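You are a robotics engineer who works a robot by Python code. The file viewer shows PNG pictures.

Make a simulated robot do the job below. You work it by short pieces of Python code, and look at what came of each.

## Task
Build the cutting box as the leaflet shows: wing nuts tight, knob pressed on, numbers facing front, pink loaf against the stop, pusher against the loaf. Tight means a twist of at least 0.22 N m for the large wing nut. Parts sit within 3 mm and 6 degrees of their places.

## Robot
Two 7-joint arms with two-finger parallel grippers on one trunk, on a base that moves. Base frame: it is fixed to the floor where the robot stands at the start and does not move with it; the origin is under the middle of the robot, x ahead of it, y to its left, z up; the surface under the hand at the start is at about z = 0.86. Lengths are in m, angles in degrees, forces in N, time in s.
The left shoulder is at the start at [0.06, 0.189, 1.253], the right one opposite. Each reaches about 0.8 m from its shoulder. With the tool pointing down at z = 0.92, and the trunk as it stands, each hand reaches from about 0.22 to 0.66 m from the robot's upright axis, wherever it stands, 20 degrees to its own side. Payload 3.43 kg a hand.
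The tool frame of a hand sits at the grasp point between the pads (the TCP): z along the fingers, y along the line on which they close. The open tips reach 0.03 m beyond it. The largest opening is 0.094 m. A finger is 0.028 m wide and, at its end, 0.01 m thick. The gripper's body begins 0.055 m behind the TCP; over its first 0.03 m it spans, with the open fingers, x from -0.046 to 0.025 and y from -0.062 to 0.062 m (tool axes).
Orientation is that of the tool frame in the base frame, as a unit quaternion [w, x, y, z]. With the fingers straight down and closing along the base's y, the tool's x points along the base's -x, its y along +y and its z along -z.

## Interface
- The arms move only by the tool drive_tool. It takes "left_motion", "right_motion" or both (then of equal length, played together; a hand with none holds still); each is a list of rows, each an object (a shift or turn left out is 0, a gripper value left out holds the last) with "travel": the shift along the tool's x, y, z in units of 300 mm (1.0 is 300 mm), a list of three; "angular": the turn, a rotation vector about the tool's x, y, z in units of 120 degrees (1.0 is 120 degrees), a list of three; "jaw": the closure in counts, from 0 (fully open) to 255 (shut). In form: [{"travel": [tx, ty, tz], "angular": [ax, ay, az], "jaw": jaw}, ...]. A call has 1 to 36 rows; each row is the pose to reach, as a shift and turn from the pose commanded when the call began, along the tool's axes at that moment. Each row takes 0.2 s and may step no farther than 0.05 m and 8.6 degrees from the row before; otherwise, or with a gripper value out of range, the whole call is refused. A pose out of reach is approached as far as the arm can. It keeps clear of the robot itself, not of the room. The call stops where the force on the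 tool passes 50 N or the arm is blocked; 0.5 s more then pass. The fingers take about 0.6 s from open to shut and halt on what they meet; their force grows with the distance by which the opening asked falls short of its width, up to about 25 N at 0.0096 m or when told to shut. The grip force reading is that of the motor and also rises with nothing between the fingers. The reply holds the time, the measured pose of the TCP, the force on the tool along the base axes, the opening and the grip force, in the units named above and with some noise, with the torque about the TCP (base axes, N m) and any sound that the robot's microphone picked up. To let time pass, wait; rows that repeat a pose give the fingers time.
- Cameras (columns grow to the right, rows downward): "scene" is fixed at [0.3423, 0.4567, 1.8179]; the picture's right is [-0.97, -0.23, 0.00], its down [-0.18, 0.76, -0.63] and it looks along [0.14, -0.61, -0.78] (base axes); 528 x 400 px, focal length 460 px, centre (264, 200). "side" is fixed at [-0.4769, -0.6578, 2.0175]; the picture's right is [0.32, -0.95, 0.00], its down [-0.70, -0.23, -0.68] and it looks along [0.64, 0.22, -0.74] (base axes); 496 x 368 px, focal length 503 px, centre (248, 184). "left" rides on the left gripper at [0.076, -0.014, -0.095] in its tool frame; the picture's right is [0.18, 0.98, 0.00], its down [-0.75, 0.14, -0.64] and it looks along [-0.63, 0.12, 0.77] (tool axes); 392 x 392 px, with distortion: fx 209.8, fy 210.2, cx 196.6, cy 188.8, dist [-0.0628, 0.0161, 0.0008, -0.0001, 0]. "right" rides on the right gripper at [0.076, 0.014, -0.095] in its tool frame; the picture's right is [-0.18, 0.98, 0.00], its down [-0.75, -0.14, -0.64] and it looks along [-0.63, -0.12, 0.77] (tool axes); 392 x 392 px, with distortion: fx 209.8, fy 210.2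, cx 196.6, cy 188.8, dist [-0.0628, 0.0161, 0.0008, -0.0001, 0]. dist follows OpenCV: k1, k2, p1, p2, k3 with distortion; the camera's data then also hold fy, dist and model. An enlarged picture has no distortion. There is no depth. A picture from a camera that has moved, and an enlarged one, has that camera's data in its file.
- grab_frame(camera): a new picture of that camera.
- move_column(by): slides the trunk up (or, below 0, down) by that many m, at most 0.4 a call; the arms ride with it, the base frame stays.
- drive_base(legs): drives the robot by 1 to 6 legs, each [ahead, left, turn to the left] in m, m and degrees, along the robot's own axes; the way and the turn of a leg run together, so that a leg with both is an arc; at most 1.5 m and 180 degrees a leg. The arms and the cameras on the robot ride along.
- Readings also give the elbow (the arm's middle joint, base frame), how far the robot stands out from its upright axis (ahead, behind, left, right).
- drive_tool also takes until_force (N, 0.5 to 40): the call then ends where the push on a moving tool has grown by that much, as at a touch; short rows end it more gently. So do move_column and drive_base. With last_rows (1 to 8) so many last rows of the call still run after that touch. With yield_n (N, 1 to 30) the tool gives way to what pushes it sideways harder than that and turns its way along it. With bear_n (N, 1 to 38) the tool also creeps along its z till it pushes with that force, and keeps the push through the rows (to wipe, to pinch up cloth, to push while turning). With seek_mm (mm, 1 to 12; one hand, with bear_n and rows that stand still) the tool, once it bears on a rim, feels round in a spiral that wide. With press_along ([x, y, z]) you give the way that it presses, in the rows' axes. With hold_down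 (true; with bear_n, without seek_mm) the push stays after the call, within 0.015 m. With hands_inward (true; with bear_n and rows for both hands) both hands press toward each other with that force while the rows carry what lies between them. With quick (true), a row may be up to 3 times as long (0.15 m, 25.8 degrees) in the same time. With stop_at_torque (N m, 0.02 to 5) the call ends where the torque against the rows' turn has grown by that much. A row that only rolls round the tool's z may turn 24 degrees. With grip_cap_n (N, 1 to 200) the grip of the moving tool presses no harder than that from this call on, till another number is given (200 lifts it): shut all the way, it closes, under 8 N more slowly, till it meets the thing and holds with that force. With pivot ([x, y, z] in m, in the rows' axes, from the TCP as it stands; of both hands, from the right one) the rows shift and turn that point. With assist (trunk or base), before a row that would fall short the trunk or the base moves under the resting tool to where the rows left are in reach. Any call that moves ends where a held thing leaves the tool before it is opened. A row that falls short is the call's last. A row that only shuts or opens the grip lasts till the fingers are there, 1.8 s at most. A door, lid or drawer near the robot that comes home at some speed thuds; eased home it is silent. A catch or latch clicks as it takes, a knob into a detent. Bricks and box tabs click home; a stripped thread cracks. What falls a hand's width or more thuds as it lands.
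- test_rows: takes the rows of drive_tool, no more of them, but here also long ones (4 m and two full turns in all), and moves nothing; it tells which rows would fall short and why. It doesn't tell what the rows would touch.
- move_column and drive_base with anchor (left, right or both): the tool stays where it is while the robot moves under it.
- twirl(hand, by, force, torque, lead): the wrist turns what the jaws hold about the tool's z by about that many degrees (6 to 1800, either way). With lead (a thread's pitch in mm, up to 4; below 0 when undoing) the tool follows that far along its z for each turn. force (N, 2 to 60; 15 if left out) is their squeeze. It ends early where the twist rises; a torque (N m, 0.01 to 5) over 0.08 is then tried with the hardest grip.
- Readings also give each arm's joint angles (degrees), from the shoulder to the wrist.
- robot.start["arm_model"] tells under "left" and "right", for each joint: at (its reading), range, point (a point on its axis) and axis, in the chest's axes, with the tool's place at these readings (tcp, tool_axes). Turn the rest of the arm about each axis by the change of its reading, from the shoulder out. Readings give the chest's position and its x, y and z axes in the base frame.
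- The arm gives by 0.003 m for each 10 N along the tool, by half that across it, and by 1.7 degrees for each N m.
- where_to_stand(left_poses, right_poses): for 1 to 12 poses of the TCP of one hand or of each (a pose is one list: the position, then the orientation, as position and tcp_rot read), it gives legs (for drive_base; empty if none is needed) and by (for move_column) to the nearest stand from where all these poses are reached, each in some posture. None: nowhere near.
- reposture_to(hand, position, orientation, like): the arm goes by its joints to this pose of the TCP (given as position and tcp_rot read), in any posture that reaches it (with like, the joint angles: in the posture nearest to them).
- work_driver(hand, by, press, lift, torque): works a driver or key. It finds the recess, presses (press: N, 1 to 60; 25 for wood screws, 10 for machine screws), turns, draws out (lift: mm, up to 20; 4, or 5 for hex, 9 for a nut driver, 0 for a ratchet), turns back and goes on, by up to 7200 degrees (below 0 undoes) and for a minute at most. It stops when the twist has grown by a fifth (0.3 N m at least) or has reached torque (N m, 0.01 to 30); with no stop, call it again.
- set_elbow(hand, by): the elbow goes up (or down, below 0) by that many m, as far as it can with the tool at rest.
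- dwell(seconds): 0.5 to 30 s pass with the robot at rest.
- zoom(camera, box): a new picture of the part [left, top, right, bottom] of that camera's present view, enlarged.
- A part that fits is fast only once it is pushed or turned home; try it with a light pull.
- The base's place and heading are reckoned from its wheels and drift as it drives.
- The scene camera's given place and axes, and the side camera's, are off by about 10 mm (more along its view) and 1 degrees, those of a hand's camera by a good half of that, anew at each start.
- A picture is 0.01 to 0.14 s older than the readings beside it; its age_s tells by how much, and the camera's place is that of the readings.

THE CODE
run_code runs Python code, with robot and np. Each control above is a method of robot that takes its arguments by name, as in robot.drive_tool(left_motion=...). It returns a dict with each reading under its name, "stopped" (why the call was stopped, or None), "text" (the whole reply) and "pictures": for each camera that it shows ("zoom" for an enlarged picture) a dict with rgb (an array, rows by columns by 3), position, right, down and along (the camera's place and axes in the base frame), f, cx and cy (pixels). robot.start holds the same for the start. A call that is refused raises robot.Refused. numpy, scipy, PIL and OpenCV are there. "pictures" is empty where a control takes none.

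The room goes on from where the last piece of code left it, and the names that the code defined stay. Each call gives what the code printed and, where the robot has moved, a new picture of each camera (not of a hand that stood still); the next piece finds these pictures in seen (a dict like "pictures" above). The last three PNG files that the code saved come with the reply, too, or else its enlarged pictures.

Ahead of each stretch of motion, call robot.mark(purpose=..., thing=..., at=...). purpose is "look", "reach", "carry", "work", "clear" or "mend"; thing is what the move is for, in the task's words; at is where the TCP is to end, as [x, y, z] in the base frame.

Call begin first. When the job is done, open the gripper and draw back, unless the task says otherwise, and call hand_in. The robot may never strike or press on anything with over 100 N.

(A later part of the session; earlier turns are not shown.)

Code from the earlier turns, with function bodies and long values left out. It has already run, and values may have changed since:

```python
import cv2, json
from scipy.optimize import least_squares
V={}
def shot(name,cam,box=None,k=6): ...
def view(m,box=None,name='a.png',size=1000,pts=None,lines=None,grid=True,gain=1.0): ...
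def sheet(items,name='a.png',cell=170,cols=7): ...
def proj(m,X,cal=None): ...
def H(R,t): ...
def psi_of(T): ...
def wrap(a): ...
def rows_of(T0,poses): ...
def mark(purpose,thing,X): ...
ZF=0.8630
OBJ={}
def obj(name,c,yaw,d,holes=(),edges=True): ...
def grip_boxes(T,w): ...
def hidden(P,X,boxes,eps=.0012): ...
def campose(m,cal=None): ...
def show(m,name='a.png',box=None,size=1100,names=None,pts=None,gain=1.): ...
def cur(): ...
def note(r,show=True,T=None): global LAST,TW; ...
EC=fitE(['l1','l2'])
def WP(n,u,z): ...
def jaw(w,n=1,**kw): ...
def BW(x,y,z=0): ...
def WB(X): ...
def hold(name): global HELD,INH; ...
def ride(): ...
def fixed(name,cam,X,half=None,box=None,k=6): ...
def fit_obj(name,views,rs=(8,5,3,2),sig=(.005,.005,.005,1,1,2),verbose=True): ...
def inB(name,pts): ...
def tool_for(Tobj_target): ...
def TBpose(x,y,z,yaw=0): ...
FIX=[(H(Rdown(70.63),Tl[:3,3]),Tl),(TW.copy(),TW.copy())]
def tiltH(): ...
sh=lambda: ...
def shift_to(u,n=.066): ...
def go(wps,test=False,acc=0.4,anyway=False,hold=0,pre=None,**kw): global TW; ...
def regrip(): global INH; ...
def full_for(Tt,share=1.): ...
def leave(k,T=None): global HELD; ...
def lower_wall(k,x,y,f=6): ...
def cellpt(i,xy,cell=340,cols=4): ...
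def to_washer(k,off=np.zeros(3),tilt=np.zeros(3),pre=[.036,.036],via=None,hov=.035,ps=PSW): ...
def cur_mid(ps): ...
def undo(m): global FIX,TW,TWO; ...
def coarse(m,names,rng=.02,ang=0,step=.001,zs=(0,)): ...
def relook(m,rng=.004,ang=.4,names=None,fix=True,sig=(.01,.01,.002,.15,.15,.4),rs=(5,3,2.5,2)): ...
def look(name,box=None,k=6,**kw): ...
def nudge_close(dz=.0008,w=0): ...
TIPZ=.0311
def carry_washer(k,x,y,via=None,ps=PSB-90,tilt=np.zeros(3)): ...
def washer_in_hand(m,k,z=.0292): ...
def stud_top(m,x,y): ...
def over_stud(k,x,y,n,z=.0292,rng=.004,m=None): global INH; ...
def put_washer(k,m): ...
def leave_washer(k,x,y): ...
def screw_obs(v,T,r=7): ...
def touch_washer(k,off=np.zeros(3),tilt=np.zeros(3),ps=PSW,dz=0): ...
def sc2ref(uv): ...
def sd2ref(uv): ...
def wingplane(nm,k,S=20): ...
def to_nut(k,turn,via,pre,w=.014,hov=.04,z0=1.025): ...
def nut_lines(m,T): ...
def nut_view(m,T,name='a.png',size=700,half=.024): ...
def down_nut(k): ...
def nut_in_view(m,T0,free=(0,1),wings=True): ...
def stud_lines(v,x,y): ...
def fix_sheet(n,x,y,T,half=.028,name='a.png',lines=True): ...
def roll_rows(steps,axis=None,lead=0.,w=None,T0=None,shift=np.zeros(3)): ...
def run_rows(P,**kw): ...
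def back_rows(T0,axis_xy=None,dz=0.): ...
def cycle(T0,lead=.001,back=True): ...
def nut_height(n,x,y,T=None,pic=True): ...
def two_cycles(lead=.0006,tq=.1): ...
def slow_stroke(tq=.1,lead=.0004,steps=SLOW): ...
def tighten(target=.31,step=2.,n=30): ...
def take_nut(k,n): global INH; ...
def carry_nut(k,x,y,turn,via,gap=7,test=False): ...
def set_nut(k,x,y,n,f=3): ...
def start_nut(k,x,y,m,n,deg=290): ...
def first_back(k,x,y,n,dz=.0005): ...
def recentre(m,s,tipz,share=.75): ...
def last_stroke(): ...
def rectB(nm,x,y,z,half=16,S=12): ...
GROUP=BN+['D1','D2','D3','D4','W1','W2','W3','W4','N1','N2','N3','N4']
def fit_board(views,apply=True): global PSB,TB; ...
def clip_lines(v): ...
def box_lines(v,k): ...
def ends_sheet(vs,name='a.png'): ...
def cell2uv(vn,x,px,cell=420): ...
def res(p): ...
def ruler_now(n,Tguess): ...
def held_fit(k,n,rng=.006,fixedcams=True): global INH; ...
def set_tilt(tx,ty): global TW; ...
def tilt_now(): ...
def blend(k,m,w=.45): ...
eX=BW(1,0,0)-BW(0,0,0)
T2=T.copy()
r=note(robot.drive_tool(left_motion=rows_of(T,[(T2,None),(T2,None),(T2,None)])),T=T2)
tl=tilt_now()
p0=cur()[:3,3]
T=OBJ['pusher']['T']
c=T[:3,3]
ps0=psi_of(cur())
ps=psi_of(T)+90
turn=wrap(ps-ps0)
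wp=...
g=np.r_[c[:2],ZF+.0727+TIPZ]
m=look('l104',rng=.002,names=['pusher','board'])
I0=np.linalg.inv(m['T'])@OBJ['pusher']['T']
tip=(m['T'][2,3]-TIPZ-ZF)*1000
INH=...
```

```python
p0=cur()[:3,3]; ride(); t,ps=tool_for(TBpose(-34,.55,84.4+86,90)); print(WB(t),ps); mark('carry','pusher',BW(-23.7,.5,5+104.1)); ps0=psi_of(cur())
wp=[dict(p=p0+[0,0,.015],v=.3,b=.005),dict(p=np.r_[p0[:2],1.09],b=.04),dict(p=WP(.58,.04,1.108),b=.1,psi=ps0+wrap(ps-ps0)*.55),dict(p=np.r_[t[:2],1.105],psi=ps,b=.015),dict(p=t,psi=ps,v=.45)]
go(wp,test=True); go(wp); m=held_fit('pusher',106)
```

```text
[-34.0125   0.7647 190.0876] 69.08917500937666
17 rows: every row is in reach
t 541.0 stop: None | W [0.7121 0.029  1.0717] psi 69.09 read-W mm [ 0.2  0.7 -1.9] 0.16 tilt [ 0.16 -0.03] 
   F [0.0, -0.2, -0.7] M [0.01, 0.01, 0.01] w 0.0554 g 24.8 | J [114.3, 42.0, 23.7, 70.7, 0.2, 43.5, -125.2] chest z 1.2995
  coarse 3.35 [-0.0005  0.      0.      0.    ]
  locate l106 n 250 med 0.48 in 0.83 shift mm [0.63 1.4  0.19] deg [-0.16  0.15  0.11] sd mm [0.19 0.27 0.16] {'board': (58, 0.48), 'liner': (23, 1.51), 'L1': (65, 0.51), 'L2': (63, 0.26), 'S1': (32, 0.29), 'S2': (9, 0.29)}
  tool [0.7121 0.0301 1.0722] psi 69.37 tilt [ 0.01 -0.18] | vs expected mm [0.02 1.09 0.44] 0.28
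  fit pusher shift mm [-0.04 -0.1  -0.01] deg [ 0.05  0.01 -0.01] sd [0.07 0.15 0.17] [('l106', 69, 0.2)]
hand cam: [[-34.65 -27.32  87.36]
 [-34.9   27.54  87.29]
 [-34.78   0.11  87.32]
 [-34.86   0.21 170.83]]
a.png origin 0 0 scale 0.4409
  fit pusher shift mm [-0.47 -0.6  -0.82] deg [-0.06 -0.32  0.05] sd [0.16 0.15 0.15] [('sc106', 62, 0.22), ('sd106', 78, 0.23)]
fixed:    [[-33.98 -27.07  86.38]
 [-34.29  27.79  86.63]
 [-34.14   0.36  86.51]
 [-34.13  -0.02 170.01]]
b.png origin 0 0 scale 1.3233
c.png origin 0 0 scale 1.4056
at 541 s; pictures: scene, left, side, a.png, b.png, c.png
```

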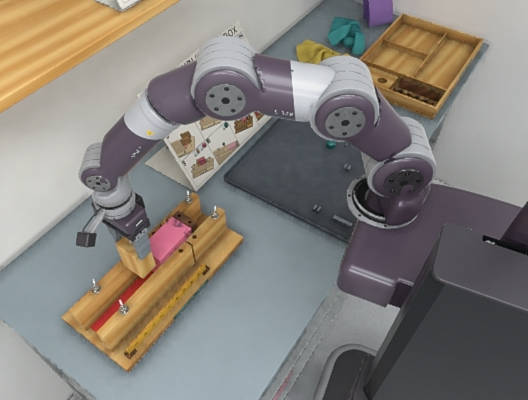

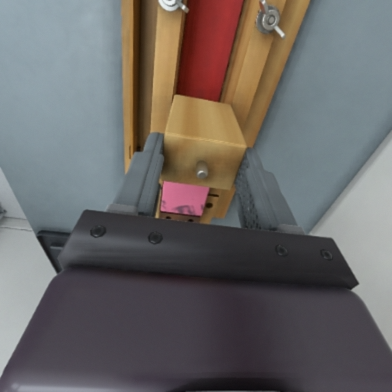

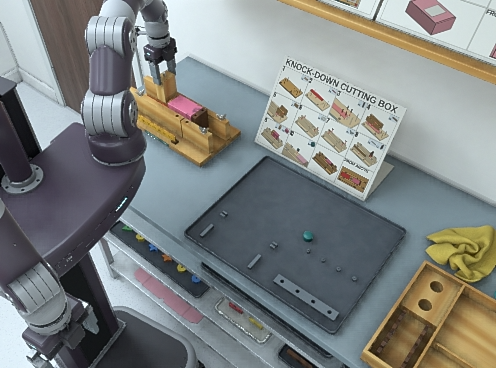

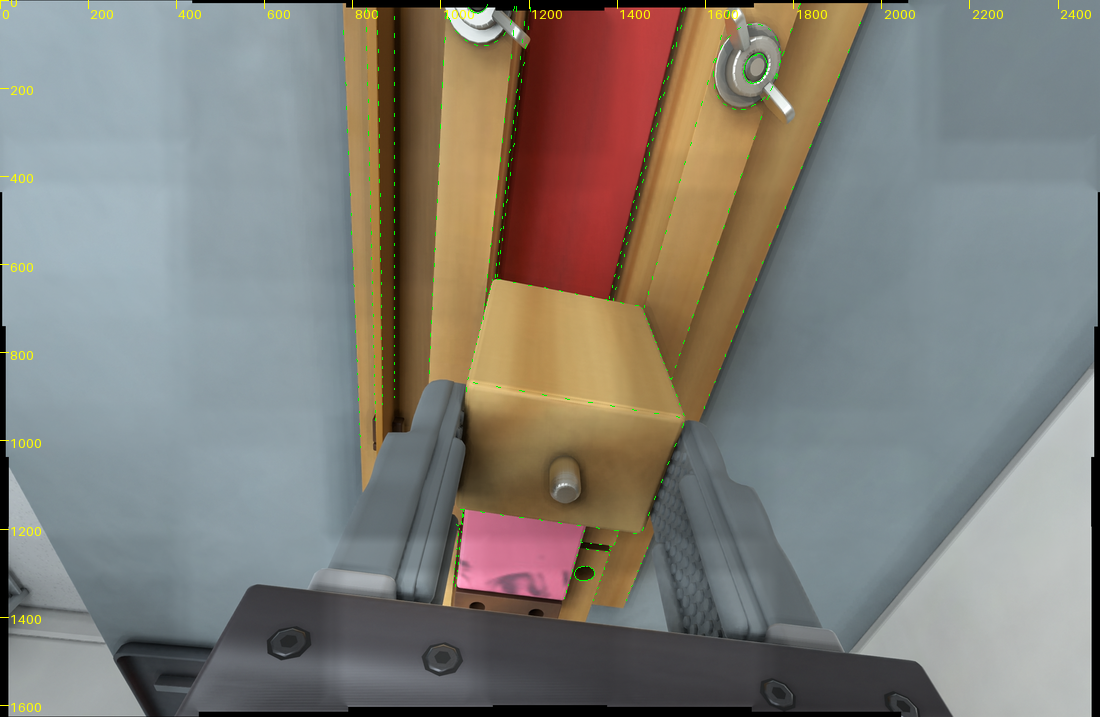

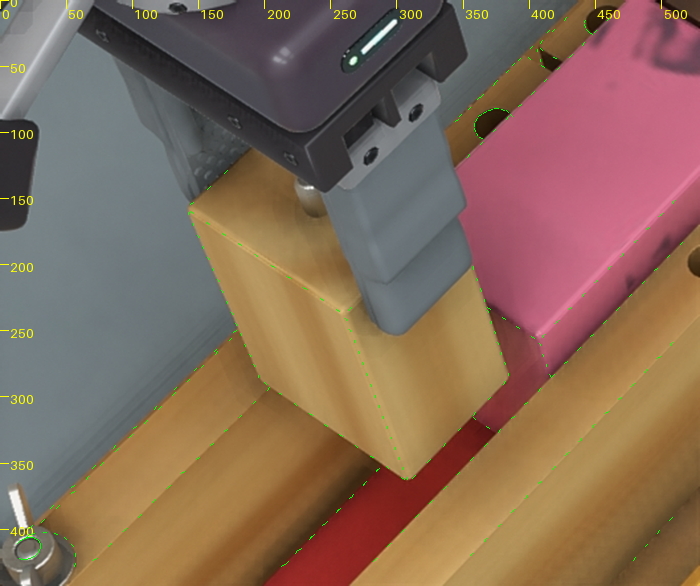

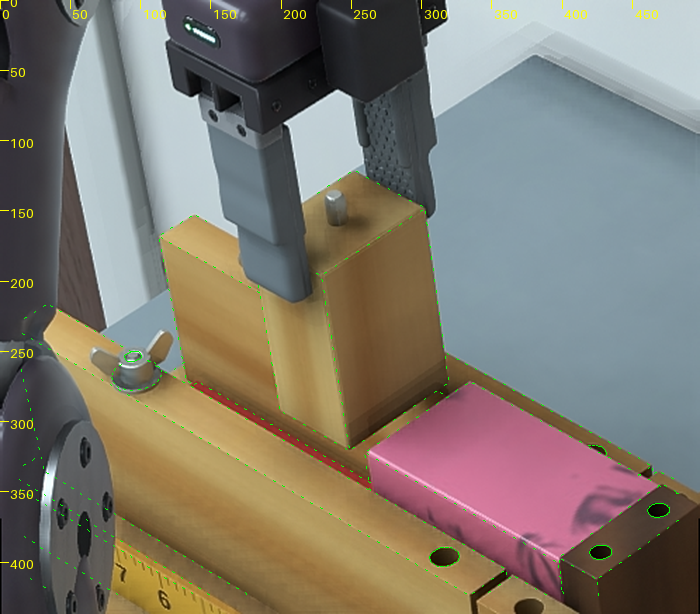

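```python
blend('pusher',m); INHc=INH.copy(); regrip()
p1,ps,tl=full_for(TBpose(-34,.55,84.4+76,90)); p2,ps,tl=full_for(TBpose(-29,.55,84.4+6.6,90)); p3=p2+6.8*eX; print(WB(p1),WB(p2),ps,np.degrees(tl))
r=go([dict(p=p1,psi=ps,tilt=tl,b=.003,v=.11),dict(p=p2,psi=ps,tilt=tl,v=.11,b=.002),dict(p=p3,psi=ps,tilt=tl,v=.03)],until_force=2.5)
INH=INHc; m=held_fit('pusher',107,rng=.002); print('tips',WB(m['T'][:3,3])[2]-31.1)
```

```text
[-34.4968   0.871  180.4666] [-29.4968   0.871  111.0666] 68.82572770308056 [0.0563 0.0648 0.    ]
t 545.9 stop: None | W [0.7106 0.0248 0.9948] psi 68.83 read-W mm [-0.2 -3.7  0.1] 0.04 tilt [-0.09 -0.07] 
   F [0.1, 0.1, -1.6] M [0.05, 0.0, 0.01] w 0.0554 g 25.2 | J [113.2, 51.2, 26.4, 66.8, 0.2, 35.6, -124.6] chest z 1.2995
    ["stopped in row 21 (left hand): the force on the tool changed by as much as was asked; the commanded pose now lies on the row's line, as far along as the tool got"]
  coarse 3.61 [ 0.001  0.002 -0.003  0.   ]
  locate l107 n 159 med 0.25 in 0.89 shift mm [-2.93 -6.89  0.54] deg [-0.07 -0.03 -0.04] sd mm [0.13 0.34 0.09] {'board': (43, 0.22), 'liner': (17, 1.25), 'L1': (54, 0.5), 'L2': (45, 0.01)}
  tool [0.7086 0.0198 0.9925] psi 68.82 tilt [-0.07 -0.14] | vs expected mm [-1.94 -5.01 -2.37] -0.00
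  fit pusher shift mm [-0.02 -0.05 -0.07] deg [-0.    0.01  0.01] sd [0.07 0.15 0.19] [('l107', 64, 0.26)]
hand cam: [[-24.02 -27.03   7.59]
 [-23.76  27.83   7.44]
 [-23.89   0.4    7.51]
 [-23.95   0.64  91.02]]
a.png origin 0 0 scale 0.4409
  fit pusher shift mm [-0.27 -0.13 -0.54] deg [-0.04 -0.01 -0.14] sd [0.27 0.28 0.38] [('sc107', 34, 0.26), ('sd107', 12, 0.51)]
fixed:    [[-23.81 -27.2    7.04]
 [-23.42  27.67   6.91]
 [-23.61   0.23   6.97]
 [-23.73   0.43  90.48]]
b.png origin 0 0 scale 1.3233
c.png origin 0 0 scale 1.4056
tips 79.68960993680085
at 546 s; pictures: scene, left, side, a.png, b.png, c.png
```

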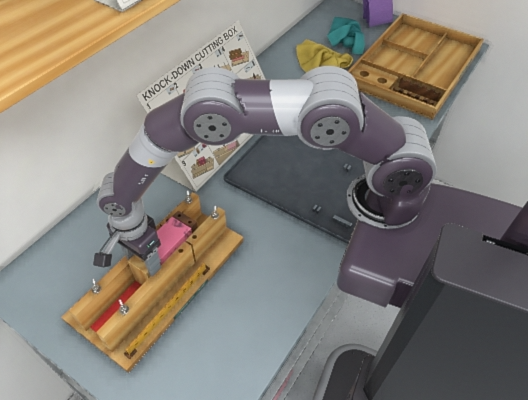

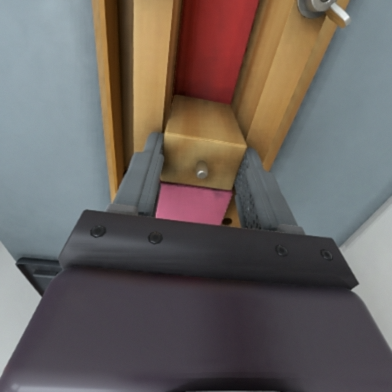

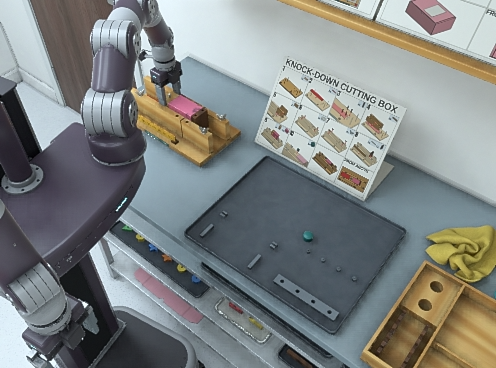

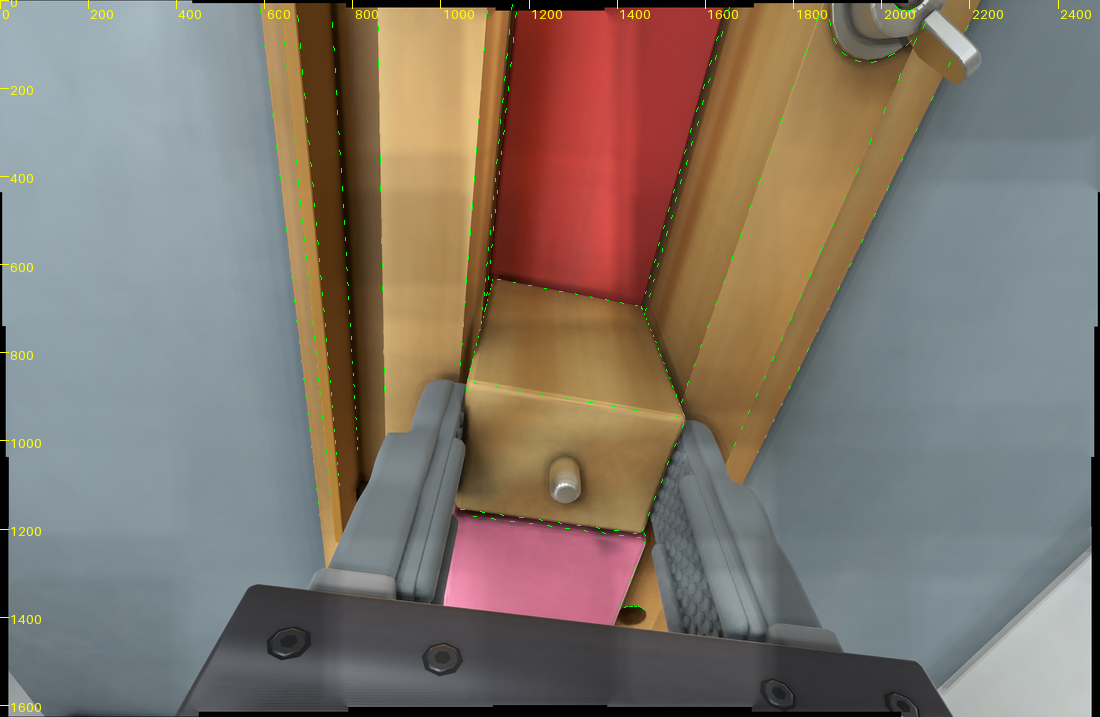

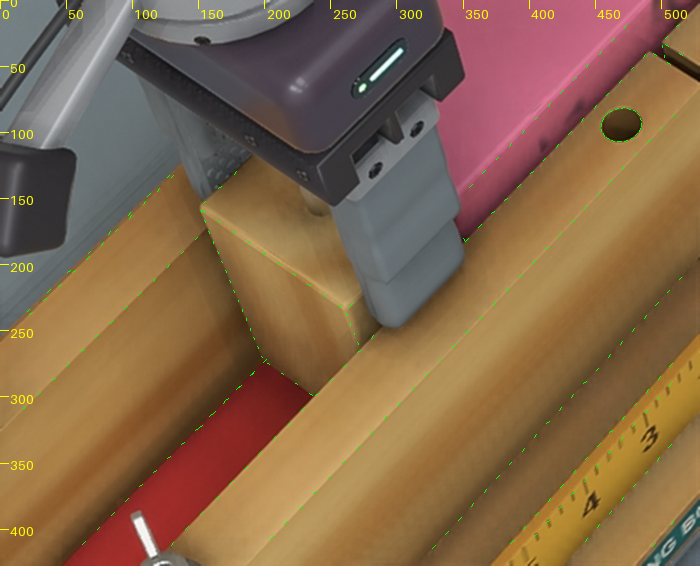

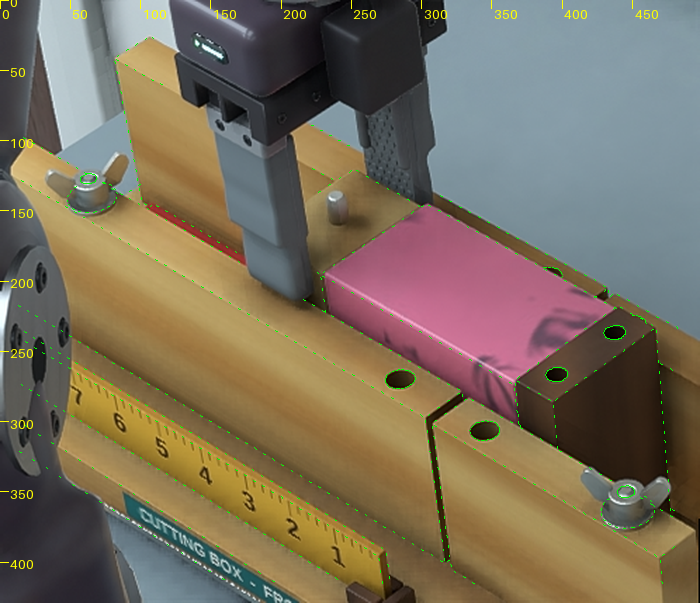

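```python
FIX.pop(); tl=tilt_now(); p0=cur()[:3,3]
r=go([dict(p=p0+.2*eX+[0,0,-.005],tilt=tl,v=.03)],until_force=3); print('moved',(WB(cur()[:3,3])-WB(p0)))
m=held_fit('pusher',108,rng=.002,fixedcams=False); print('tips',WB(m['T'][:3,3])[2]-31.1)
K0=np.array([.3727,-.5474,.872]); its=[]
for cam,pre in(('scene','sc'),('side','sd')): fixed(f'{pre}108k',cam,K0)
for nm in['l37','l52','l62','l63','l92','l103','sc108k','sd108k']:
    v=V[nm]; P,R=campose(v); h=.02*v['f']/((K0-P)@R[:,2]); d_=K0-P; its.append((v,nm+' %d'%np.degrees(np.arccos(-d_[2]/np.linalg.norm(d_))),proj(v,K0),h,[]))
sheet(its,'b.png',cell=300,cols=4)
```

```text
t 547.0 stop: None | W [0.7086 0.0198 0.9925] psi 68.81 read-W mm [-0.2  0.3  0. ] 0.04 tilt [-0.09 -0.07] 
   F [-1.3, 0.4, 0.5] M [0.0, -0.04, -0.01] w 0.0554 g 25.1 | J [113.2, 51.3, 26.3, 66.7, 0.2, 35.6, -124.7] chest z 1.2995
    ["stopped in row 3 (left hand): the force on the tool changed by as much as was asked; the commanded pose now lies on the row's line, as far along as the tool got"]
moved [0. 0. 0.]
  coarse 3.63 [0.     0.0005 0.     0.    ]
  locate l108 n 159 med 0.25 in 0.92 shift mm [-0.13 -0.17 -0.24] deg [-0.08 -0.01 -0.04] sd mm [0.14 0.35 0.09] {'board': (43, 0.01), 'liner': (17, 1.25), 'L1': (53, 0.5), 'L2': (46, 0.01)}
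  tool [0.7085 0.02   0.9923] psi 68.80 tilt [-0.08 -0.15] | vs expected mm [-0.17  0.2  -0.12] -0.00
  fit pusher shift mm [ 0.01 -0.04 -0.03] deg [0.02 0.02 0.02] sd [0.08 0.16 0.19] [('l108', 61, 0.25)]
hand cam: [[-24.1  -27.29   7.45]
 [-23.85  27.58   7.27]
 [-23.98   0.15   7.36]
 [-24.04   0.43  90.86]]
a.png origin 0 0 scale 0.4409
tips 79.56631043495997
at 547 s; pictures: scene, side, a.png, b.png
```

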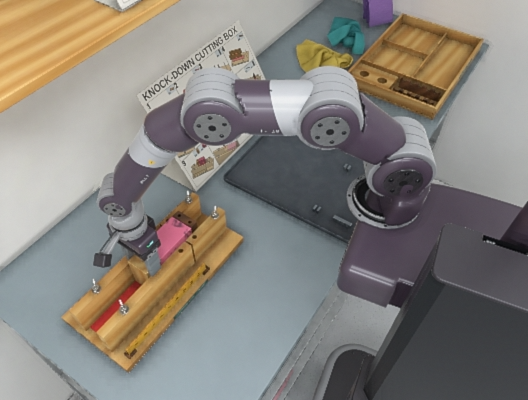

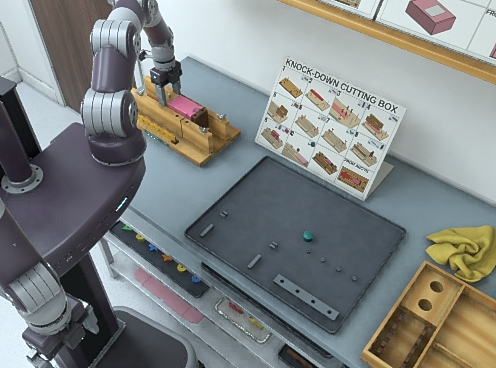

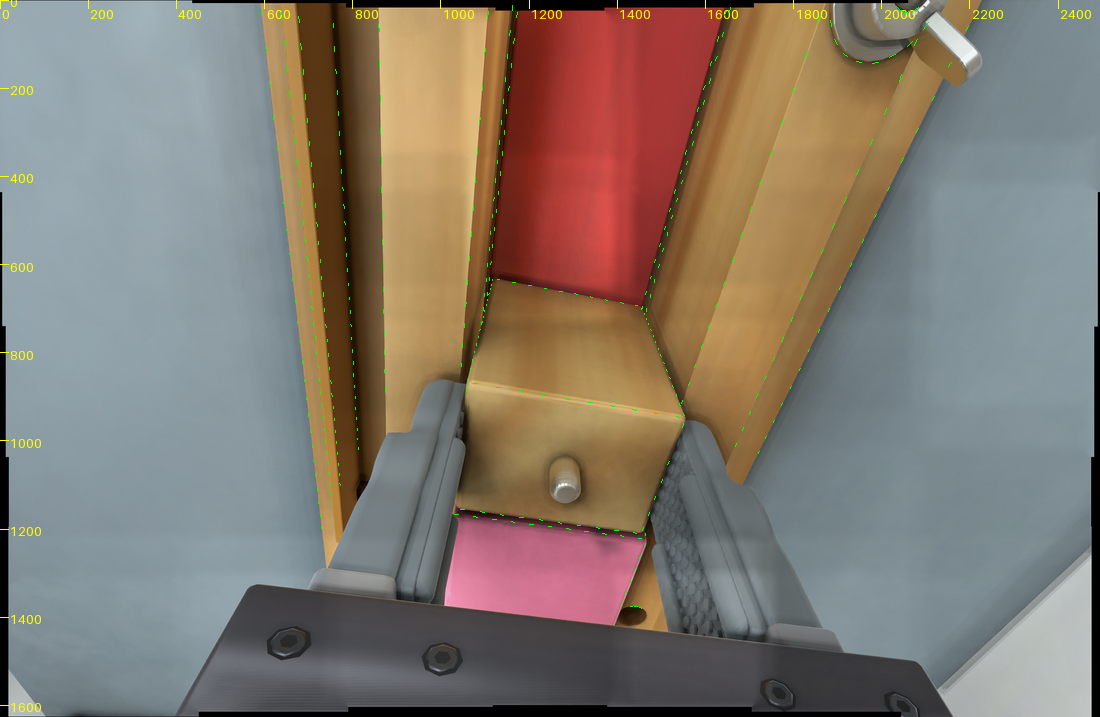

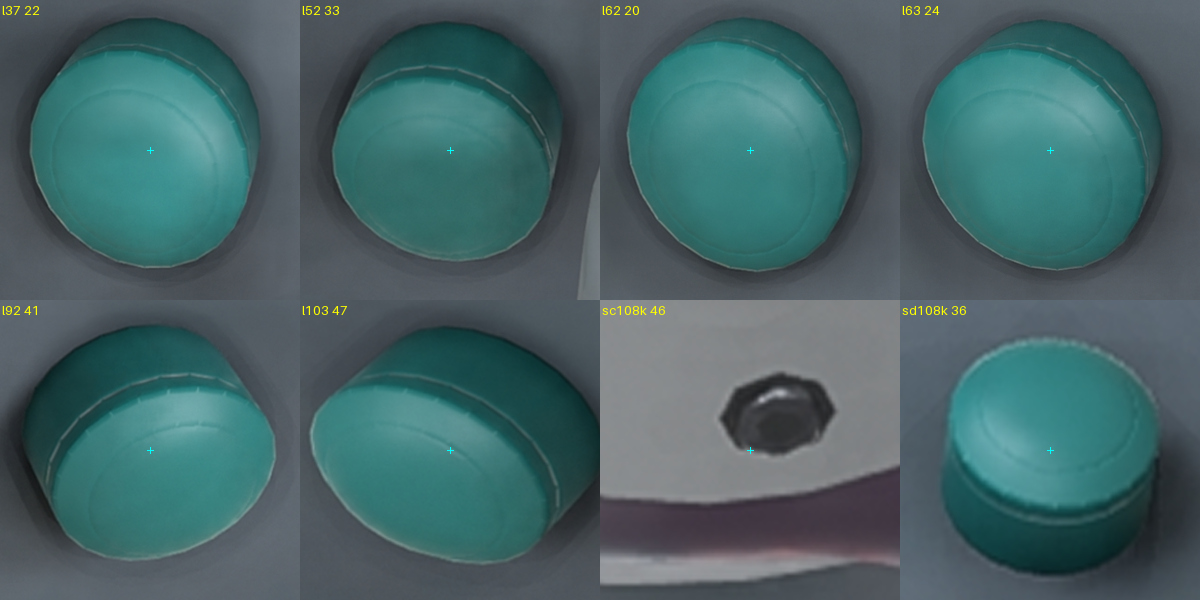

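```python
print(OBJ['liner']['d'],inB('liner',[(-135,0,0),(135,0,0),(0,0,0)]))
v=fixed('sc109','scene',BW(-180,0,3)); its=[]
for nm,X in[('sc109',BW(-180,5,3)),('sc103',BW(-180,5,3)),('l93',BW(90,10,3))]:
    v=V[nm]; P,R=campose(v); h=.03*v['f']/((X-P)@R[:,2]); x0=WB(X)[0]
    dL=OBJ['liner']['d']; L=[proj(v,np.array([BW(x0,y,z) for y in(-dL[1]*500,dL[1]*500)])) for z in(0,5)]
    if nm!='sc103': its+=[(v,nm,proj(v,X),h,[]),(v,nm,proj(v,X),h,L)]
sheet(its,'a.png',cell=520,cols=2)
Tl=OBJ['liner']['T'].copy(); fit_obj('liner',['l93','l106','l99','sc109','sc103'],rs=(5,3,2),sig=(.002,.002,.002,.3,.3,.3)); print(inB('liner',[(-135,0,0),(135,0,0),(0,0,0)])); OBJ['liner']['T']=Tl
```

```text
[0.2696 0.057  0.005 ] [[-180.1     0.49    5.  ]
 [  89.9    -0.69    5.  ]
 [ -45.1    -0.1     5.  ]]
  fit liner shift mm [-0.38  0.38  0.94] deg [0.1  0.02 0.25] sd [0.13 0.18 0.4 ] [('l93', 22, 0.88), ('l106', 37, 0.5), ('l99', 5, 0.61), ('sc109', 19, 0.23), ('sc103', 5, 0.04)]
[[-180.32   -0.59    6.14]
 [  89.68   -0.59    5.73]
 [ -45.32   -0.59    5.94]]
at 547 s; pictures: a.png
```

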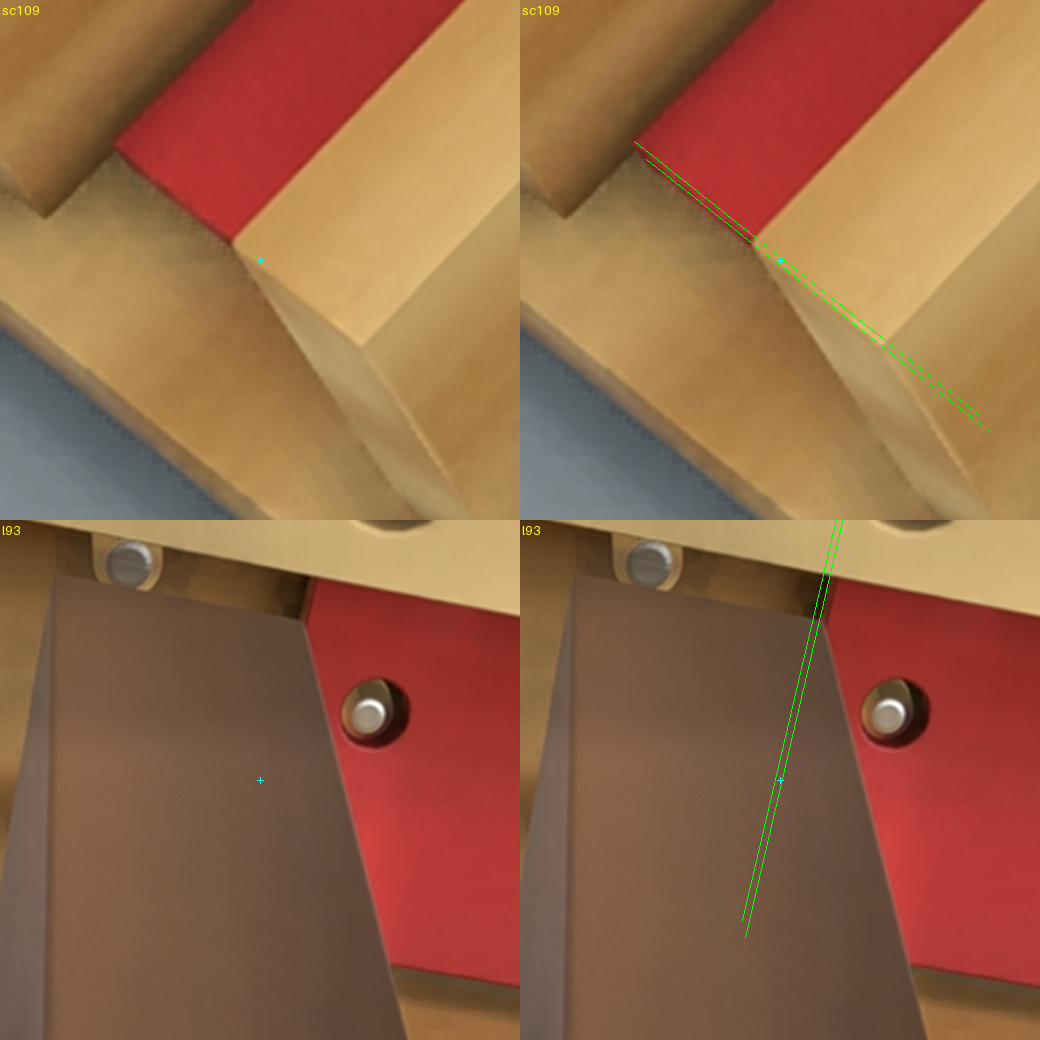

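```python
OBJ['liner']['T']=TBpose(-45.3,-.5,6); OBJ['liner']['d'][2]=.006
from scipy.spatial import ConvexHull
def teal_edge(v,X,rad=.024):
    c=proj(v,X); P,R=campose(v); h=int(rad*v['f']/((X-P)@R[:,2]))+6; x0,y0=max(0,int(c[0]-h)),max(0,int(c[1]-h)); im=v['rgb'][y0:y0+2*h,x0:x0+2*h].astype(float)
    q=cv2.GaussianBlur((im[...,1]-im[...,0])/(im.sum(-1)+30),(0,0),.7); thr=(np.median(q[q>.1])+np.median(q[q<.06]))/2
    up=cv2.resize(q,None,fx=4,fy=4,interpolation=cv2.INTER_CUBIC); cs,_=cv2.findContours((up>thr).astype(np.uint8),cv2.RETR_EXTERNAL,cv2.CHAIN_APPROX_NONE); C=max(cs,key=cv2.contourArea)[:,0,:]
    return ((C+.5)/4+[x0,y0])[::max(1,len(C)//90)]
def cyl_dist(v,T,R_,z0,z1,pts):
    t=np.linspace(0,2*np.pi,72,endpoint=False); X=np.concatenate([np.c_[R_*np.cos(t),R_*np.sin(t),z+0*t] for z in(z0,z1)])@T[:3,:3].T+T[:3,3]; E=ConvexHull(proj(v,X)).equations
    return (pts@E[:,:2].T+E[:,2]).max(1)
vs=['l37','l52','l62','l63','l92','l90','l103','sd108k']; EP={n:teal_edge(V[n],K0) for n in vs}
def res(p): return np.concatenate([cyl_dist(V[n],H(np.eye(3),[p[0],p[1],0]),p[2],p[3],p[4],EP[n]) for n in vs])
s=least_squares(res,[K0[0],K0[1],.014,ZF,.877],loss='soft_l1',f_scale=.7,x_scale=1e-3); KP=s.x; print(KP,(KP[3]-ZF)*1000,(KP[4]-ZF)*1000,np.median(np.abs(s.fun)))
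def knob_lines(v,T,R_,zs):
    t=np.linspace(0,2*np.pi,49); return [proj(v,np.c_[R_*np.cos(t),R_*np.sin(t),z+0*t]@T[:3,:3].T+T[:3,3]) for z in zs]
its=[]
for nm in vs[:5]+['sd108k']:
    v=V[nm]; P,R=campose(v); h=.02*v['f']/((K0-P)@R[:,2]); its.append((v,nm,proj(v,K0),h,knob_lines(v,H(np.eye(3),[KP[0],KP[1],0]),KP[2],KP[3:])))
Tp=OBJ['pusher']['T']
for nm in['l108','sd107','sc107']:
    v=V[nm]; P,R=campose(v); X=Tp[:3,3]+[0,0,.005]; h=.012*v['f']/((X-P)@R[:,2]); its.append((v,nm,proj(v,X),h,knob_lines(v,Tp,.0035,[0,.011])))
sheet(its,'a.png',cell=380,cols=3)
```

```text
[ 0.3725 -0.5475  0.0138  0.863   0.8778] -0.013117660958461563 14.79191613794173 0.6758425850584899
at 547 s; pictures: a.png
```

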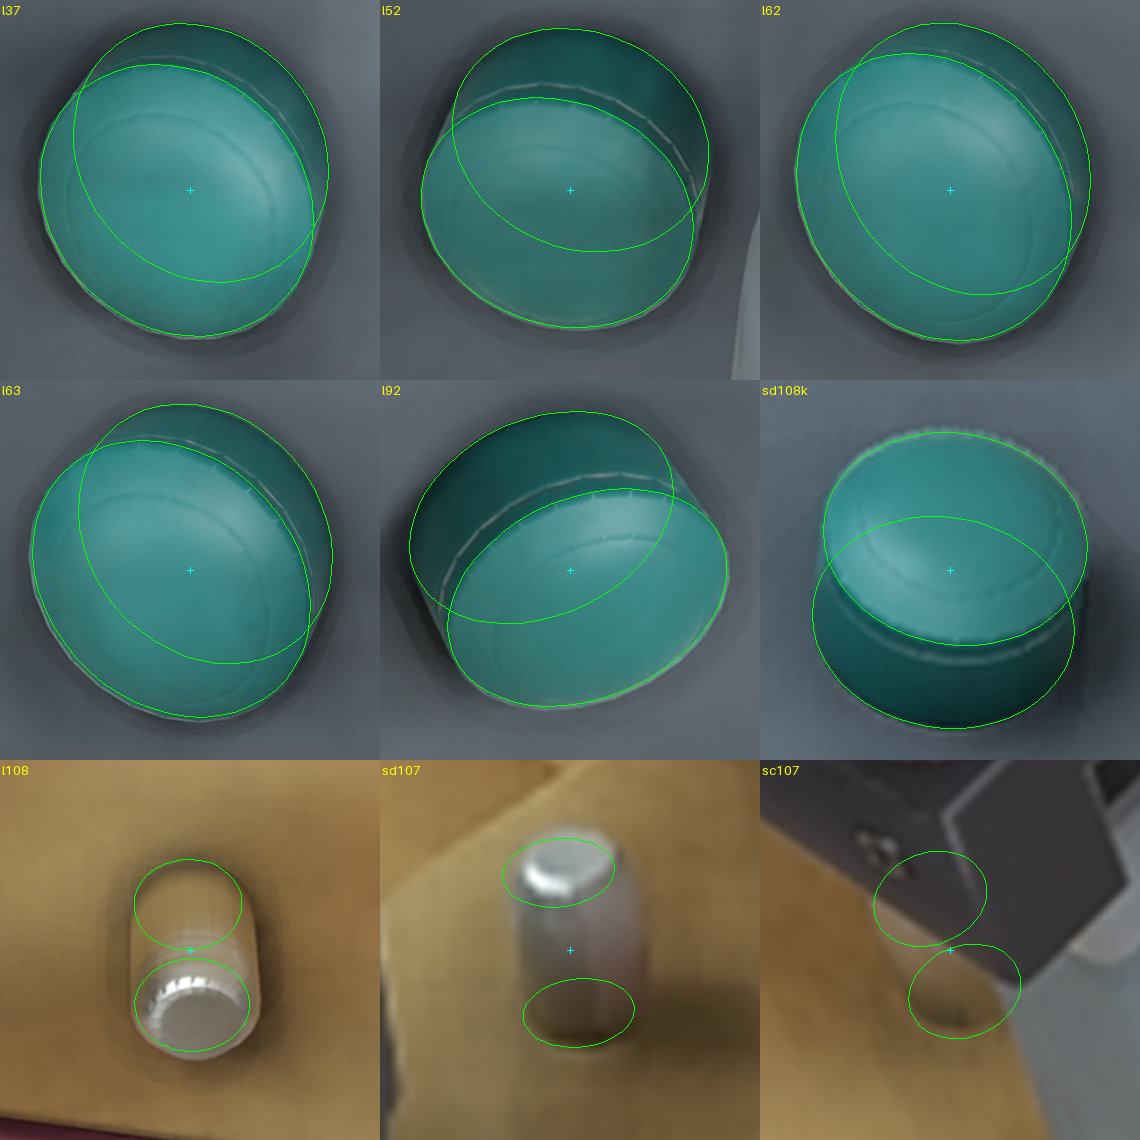

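```python
leave('pusher'); GROUP.append('pusher'); tl=tilt_now(); p0=cur()[:3,3]; ps=psi_of(cur())
obj('knob',[KP[0],KP[1],KP[4]],0,[.018,.018,.0148],holes=[(0,0,.0276)],edges=False); KR=KP[2]; KH=KP[4]-KP[3]; c=OBJ['knob']['T'][:3,3]
mark('reach','green knob',np.r_[c[:2],ZF+TIPZ+.003])
wp=[dict(p=p0+[0,0,.025],w=.066,v=.4,b=.005,tilt=tl),dict(p=np.r_[p0[:2],1.045],w=.066,v=.8,b=.02),dict(p=WP(.59,-.05,1.045),b=.12,w=.044),dict(p=np.r_[c[:2],1.0],b=.06),dict(p=np.r_[c[:2],ZF+TIPZ+.032],v=.7)]
go(wp,pre=[.066])
def knob_in_tool(m,guess,sz=None):
    """knob rim centre in the tool frame from its outline; the hand's lean comes from the reading"""
    v=dict(m); T=m['C']@np.linalg.inv(EC); pts=teal_edge(v,guess-[0,0,.007]); B=grip_boxes(T,m['w']); P,R=campose(v)
    d=np.c_[(pts-[v['cx'],v['cy']])/v['f'],np.ones(len(pts))]@R.T; X=P+d*((guess[2]-.012-P[2])/d[:,2:]); pts=pts[~hidden(P,X,B)]
    f=lambda p:cyl_dist(v,H(np.eye(3),p),KR,-KH,0,pts); s=least_squares(f,guess,loss='soft_l1',f_scale=1,x_scale=1e-3); s=least_squares(f,s.x,loss='cauchy',f_scale=.7,x_scale=1e-3)
    print('  knob fit n',len(pts),'med %.2f'%np.median(np.abs(s.fun)),'shift',((s.x-guess)*1000).round(2)); return s.x
m=shot('l110','left',[0,0,392,255]); m['C']=tiltH()@EC; Xk=knob_in_tool(m,c); 
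view(m,None,'a.png',1100,lines=knob_lines(m,H(np.eye(3),Xk),KR,[0,-KH]))
for cam,pre in(('scene','sc'),('side','sd')): v=fixed(f'{pre}110',cam,np.array([BW(125,0,95),BW(111,0,0),BW(-50,0,100),BW(-50,0,0)]),half=14)
fit_obj('pusher',['sc110','sd110'],rs=(4,3,2),sig=(.002,.002,.001,.5,.5,1)); print(inB('pusher',[(0,0,0),(0,0,-84),(27,0,0)])); show('sc110','b.png',size=900)
```

```text
t 552.5 stop: None | W [ 0.3725 -0.5475  0.9261] psi 68.81 read-W mm [-0.4 -0.7 -1.1] 0.04 tilt [-0.03 -0.16] 
   F [-0.9, 0.2, -0.3] M [0.01, -0.05, -0.02] w 0.044 g 0.0 | J [25.2, 62.3, 26.0, 59.2, 0.0, 32.3, -36.5] chest z 1.2982
  knob fit n 93 med 0.28 shift [-0.99  1.4   0.09]
a.png origin 0 0 scale 0.4409
  fit pusher shift mm [-0.72  0.39  0.74] deg [-0.   -0.03 -0.06] sd [0.41 0.46 0.8 ] [('sc110', 60, 0.24), ('sd110', 6, 1.56)]
[[-24.14  -0.38  91.6 ]
 [-24.09  -0.62   7.6 ]
 [-23.99  26.62  91.52]]
b.png origin 0 0 scale 1.4493
at 553 s; pictures: scene, left, side, a.png, b.png
```

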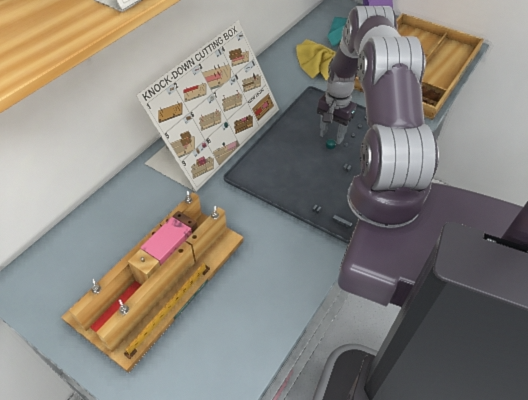

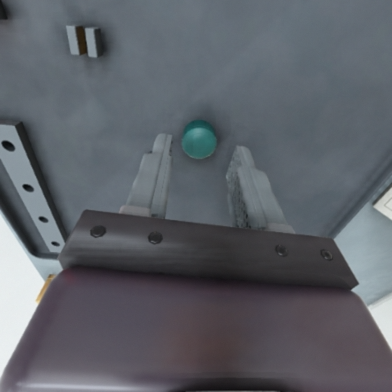

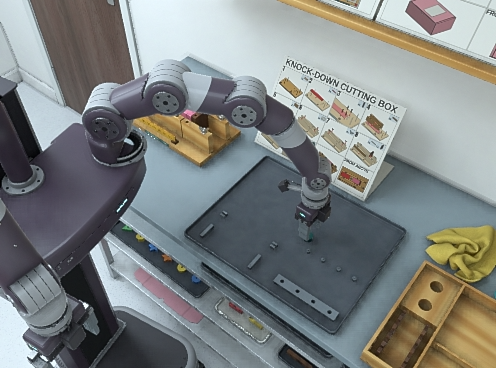

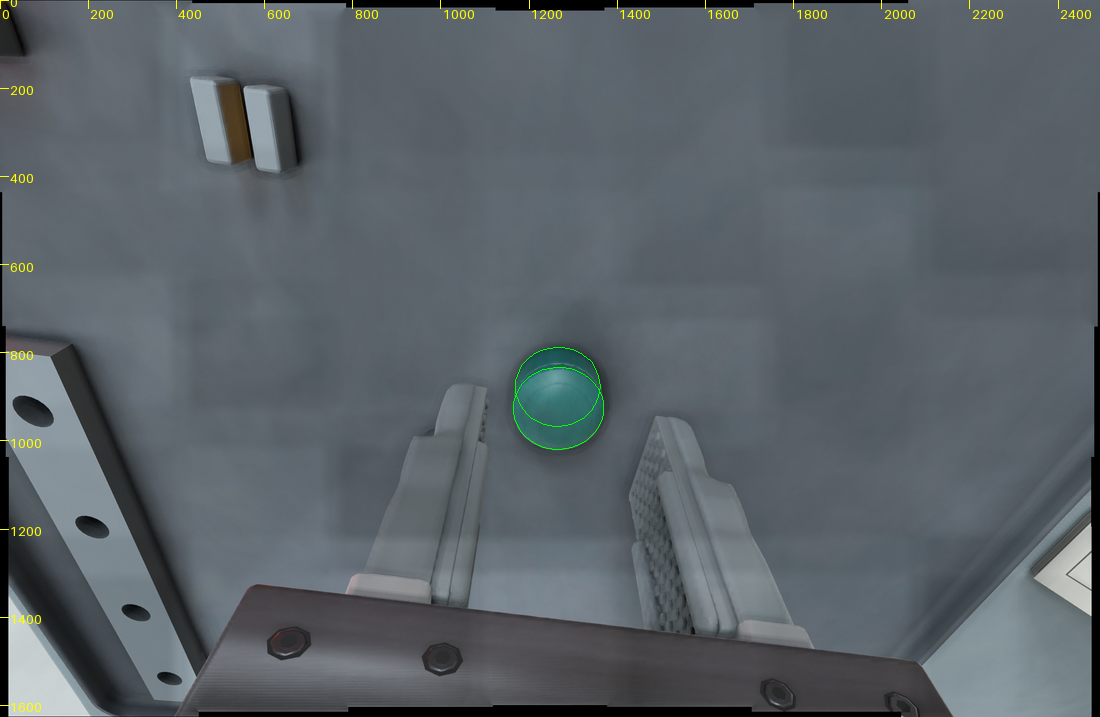

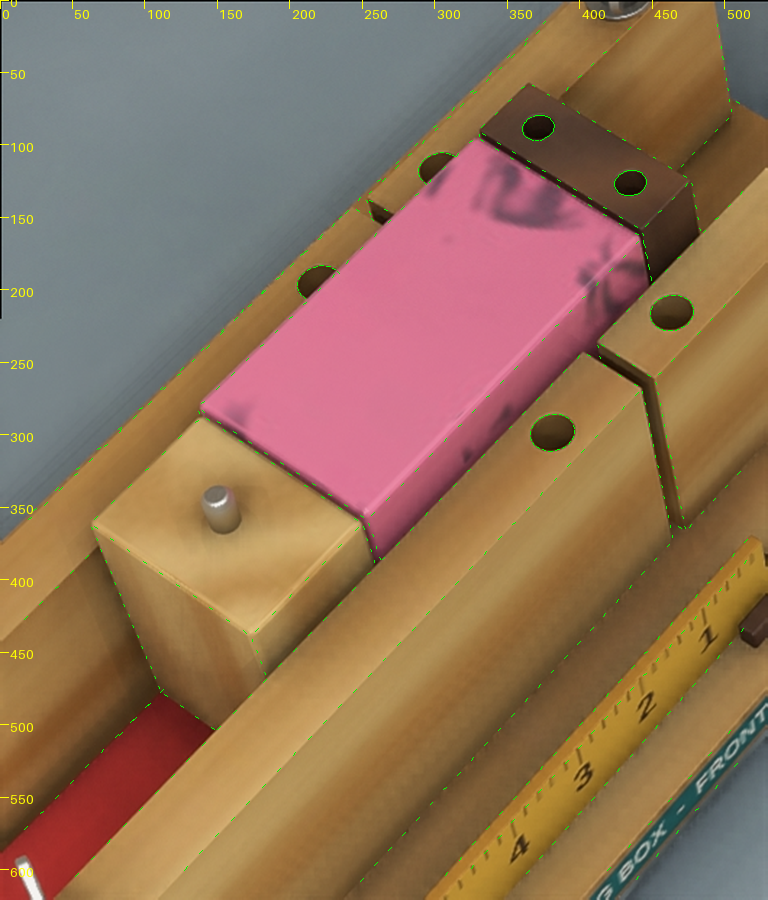

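```python
OBJ['pusher']['T']=TBpose(-24.0,.2,90.8,90)
m=look('l111',rng=.003,names=['rack','knob']); Xk=knob_in_tool(m,c)
g=np.r_[Xk[:2],ZF+TIPZ+.0033]; go([dict(p=g+[0,0,.015],b=.004,v=.3),dict(p=g,v=.2)])
m=look('l112',rng=.002,names=['rack','knob']); Xk=knob_in_tool(m,c); I0=np.linalg.inv(m['T'])@np.r_[Xk,1]; tip=KH*1000-(TIPZ-I0[2])*1000; print(I0[:3]*1000,'tips over knob foot',tip)
view(m,[900,700,1700,1300],'a.png',1000,lines=knob_lines(m,H(np.eye(3),Xk),KR,[0,-KH]))
if 2<tip<5.5 and abs(I0[0])<.002: jaw(0); hold('knob'); INH=H(np.diag([1.,-1,-1]),[I0[0],0,I0[2]]); ride()
```

```text
coarse 3.51 [ 0.001 -0.001  0.     0.   ]
  locate l111 n 145 med 0.25 in 0.88 shift mm [ 0.21 -0.07 -0.32] deg [0.   0.1  0.01] sd mm [0.25 0.29 0.19] {'rack': (127, 0.25), 'knob': (18, 0.95)}
  tool [ 0.3736 -0.5486  0.9258] psi 68.86 tilt [-0.13 -0.16] | vs expected mm [ 1.04 -1.07 -0.3 ] 0.05
  knob fit n 92 med 0.36 shift [-0.02  0.34 -0.16]
t 553.5 stop: None | W [ 0.3725 -0.5472  0.8974] psi 68.87 read-W mm [ 0.1 -0.7 -0.5] 0.04 tilt [-0.09 -0.07] 
   F [-0.4, -0.3, -0.2] M [-0.01, -0.01, -0.02] w 0.044 g 0.0 | J [25.2, 67.3, 25.5, 55.9, 0.0, 31.2, -36.5] chest z 1.2982
  coarse 3.53 [-0.0005  0.      0.      0.    ]
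  locate l112 n 103 med 0.24 in 0.84 shift mm [ 0.44 -0.08 -0.05] deg [-0.01 -0.01 -0.09] sd mm [0.2  0.27 0.2 ] {'rack': (83, 0.22), 'knob': (20, 0.73)}
  tool [ 0.3723 -0.5473  0.8974] psi 68.82 tilt [-0.09 -0.08] | vs expected mm [-0.17 -0.07 -0.04] -0.05
  knob fit n 92 med 0.56 shift [-0.32 -0.07 -0.53]
[-0.32    0.0278 20.0986] tips over knob foot 3.803657529028243
a.png origin 900 700 scale 1.25
t 554.5 stop: None | W [ 0.3723 -0.5473  0.8974] psi 68.90 read-W mm [ 0.3  0.1 -0.2] -0.12 tilt [-0.07  0.09] 
   F [0.1, 1.1, 1.1] M [0.03, 0.02, -0.01] w 0.0269 g 25.0 | J [25.2, 67.5, 25.3, 55.7, 0.0, 31.5, -36.6] chest z 1.2982
in hand [-0.1754  0.2813 19.5701]
at 555 s; pictures: scene, left, side, a.png
```

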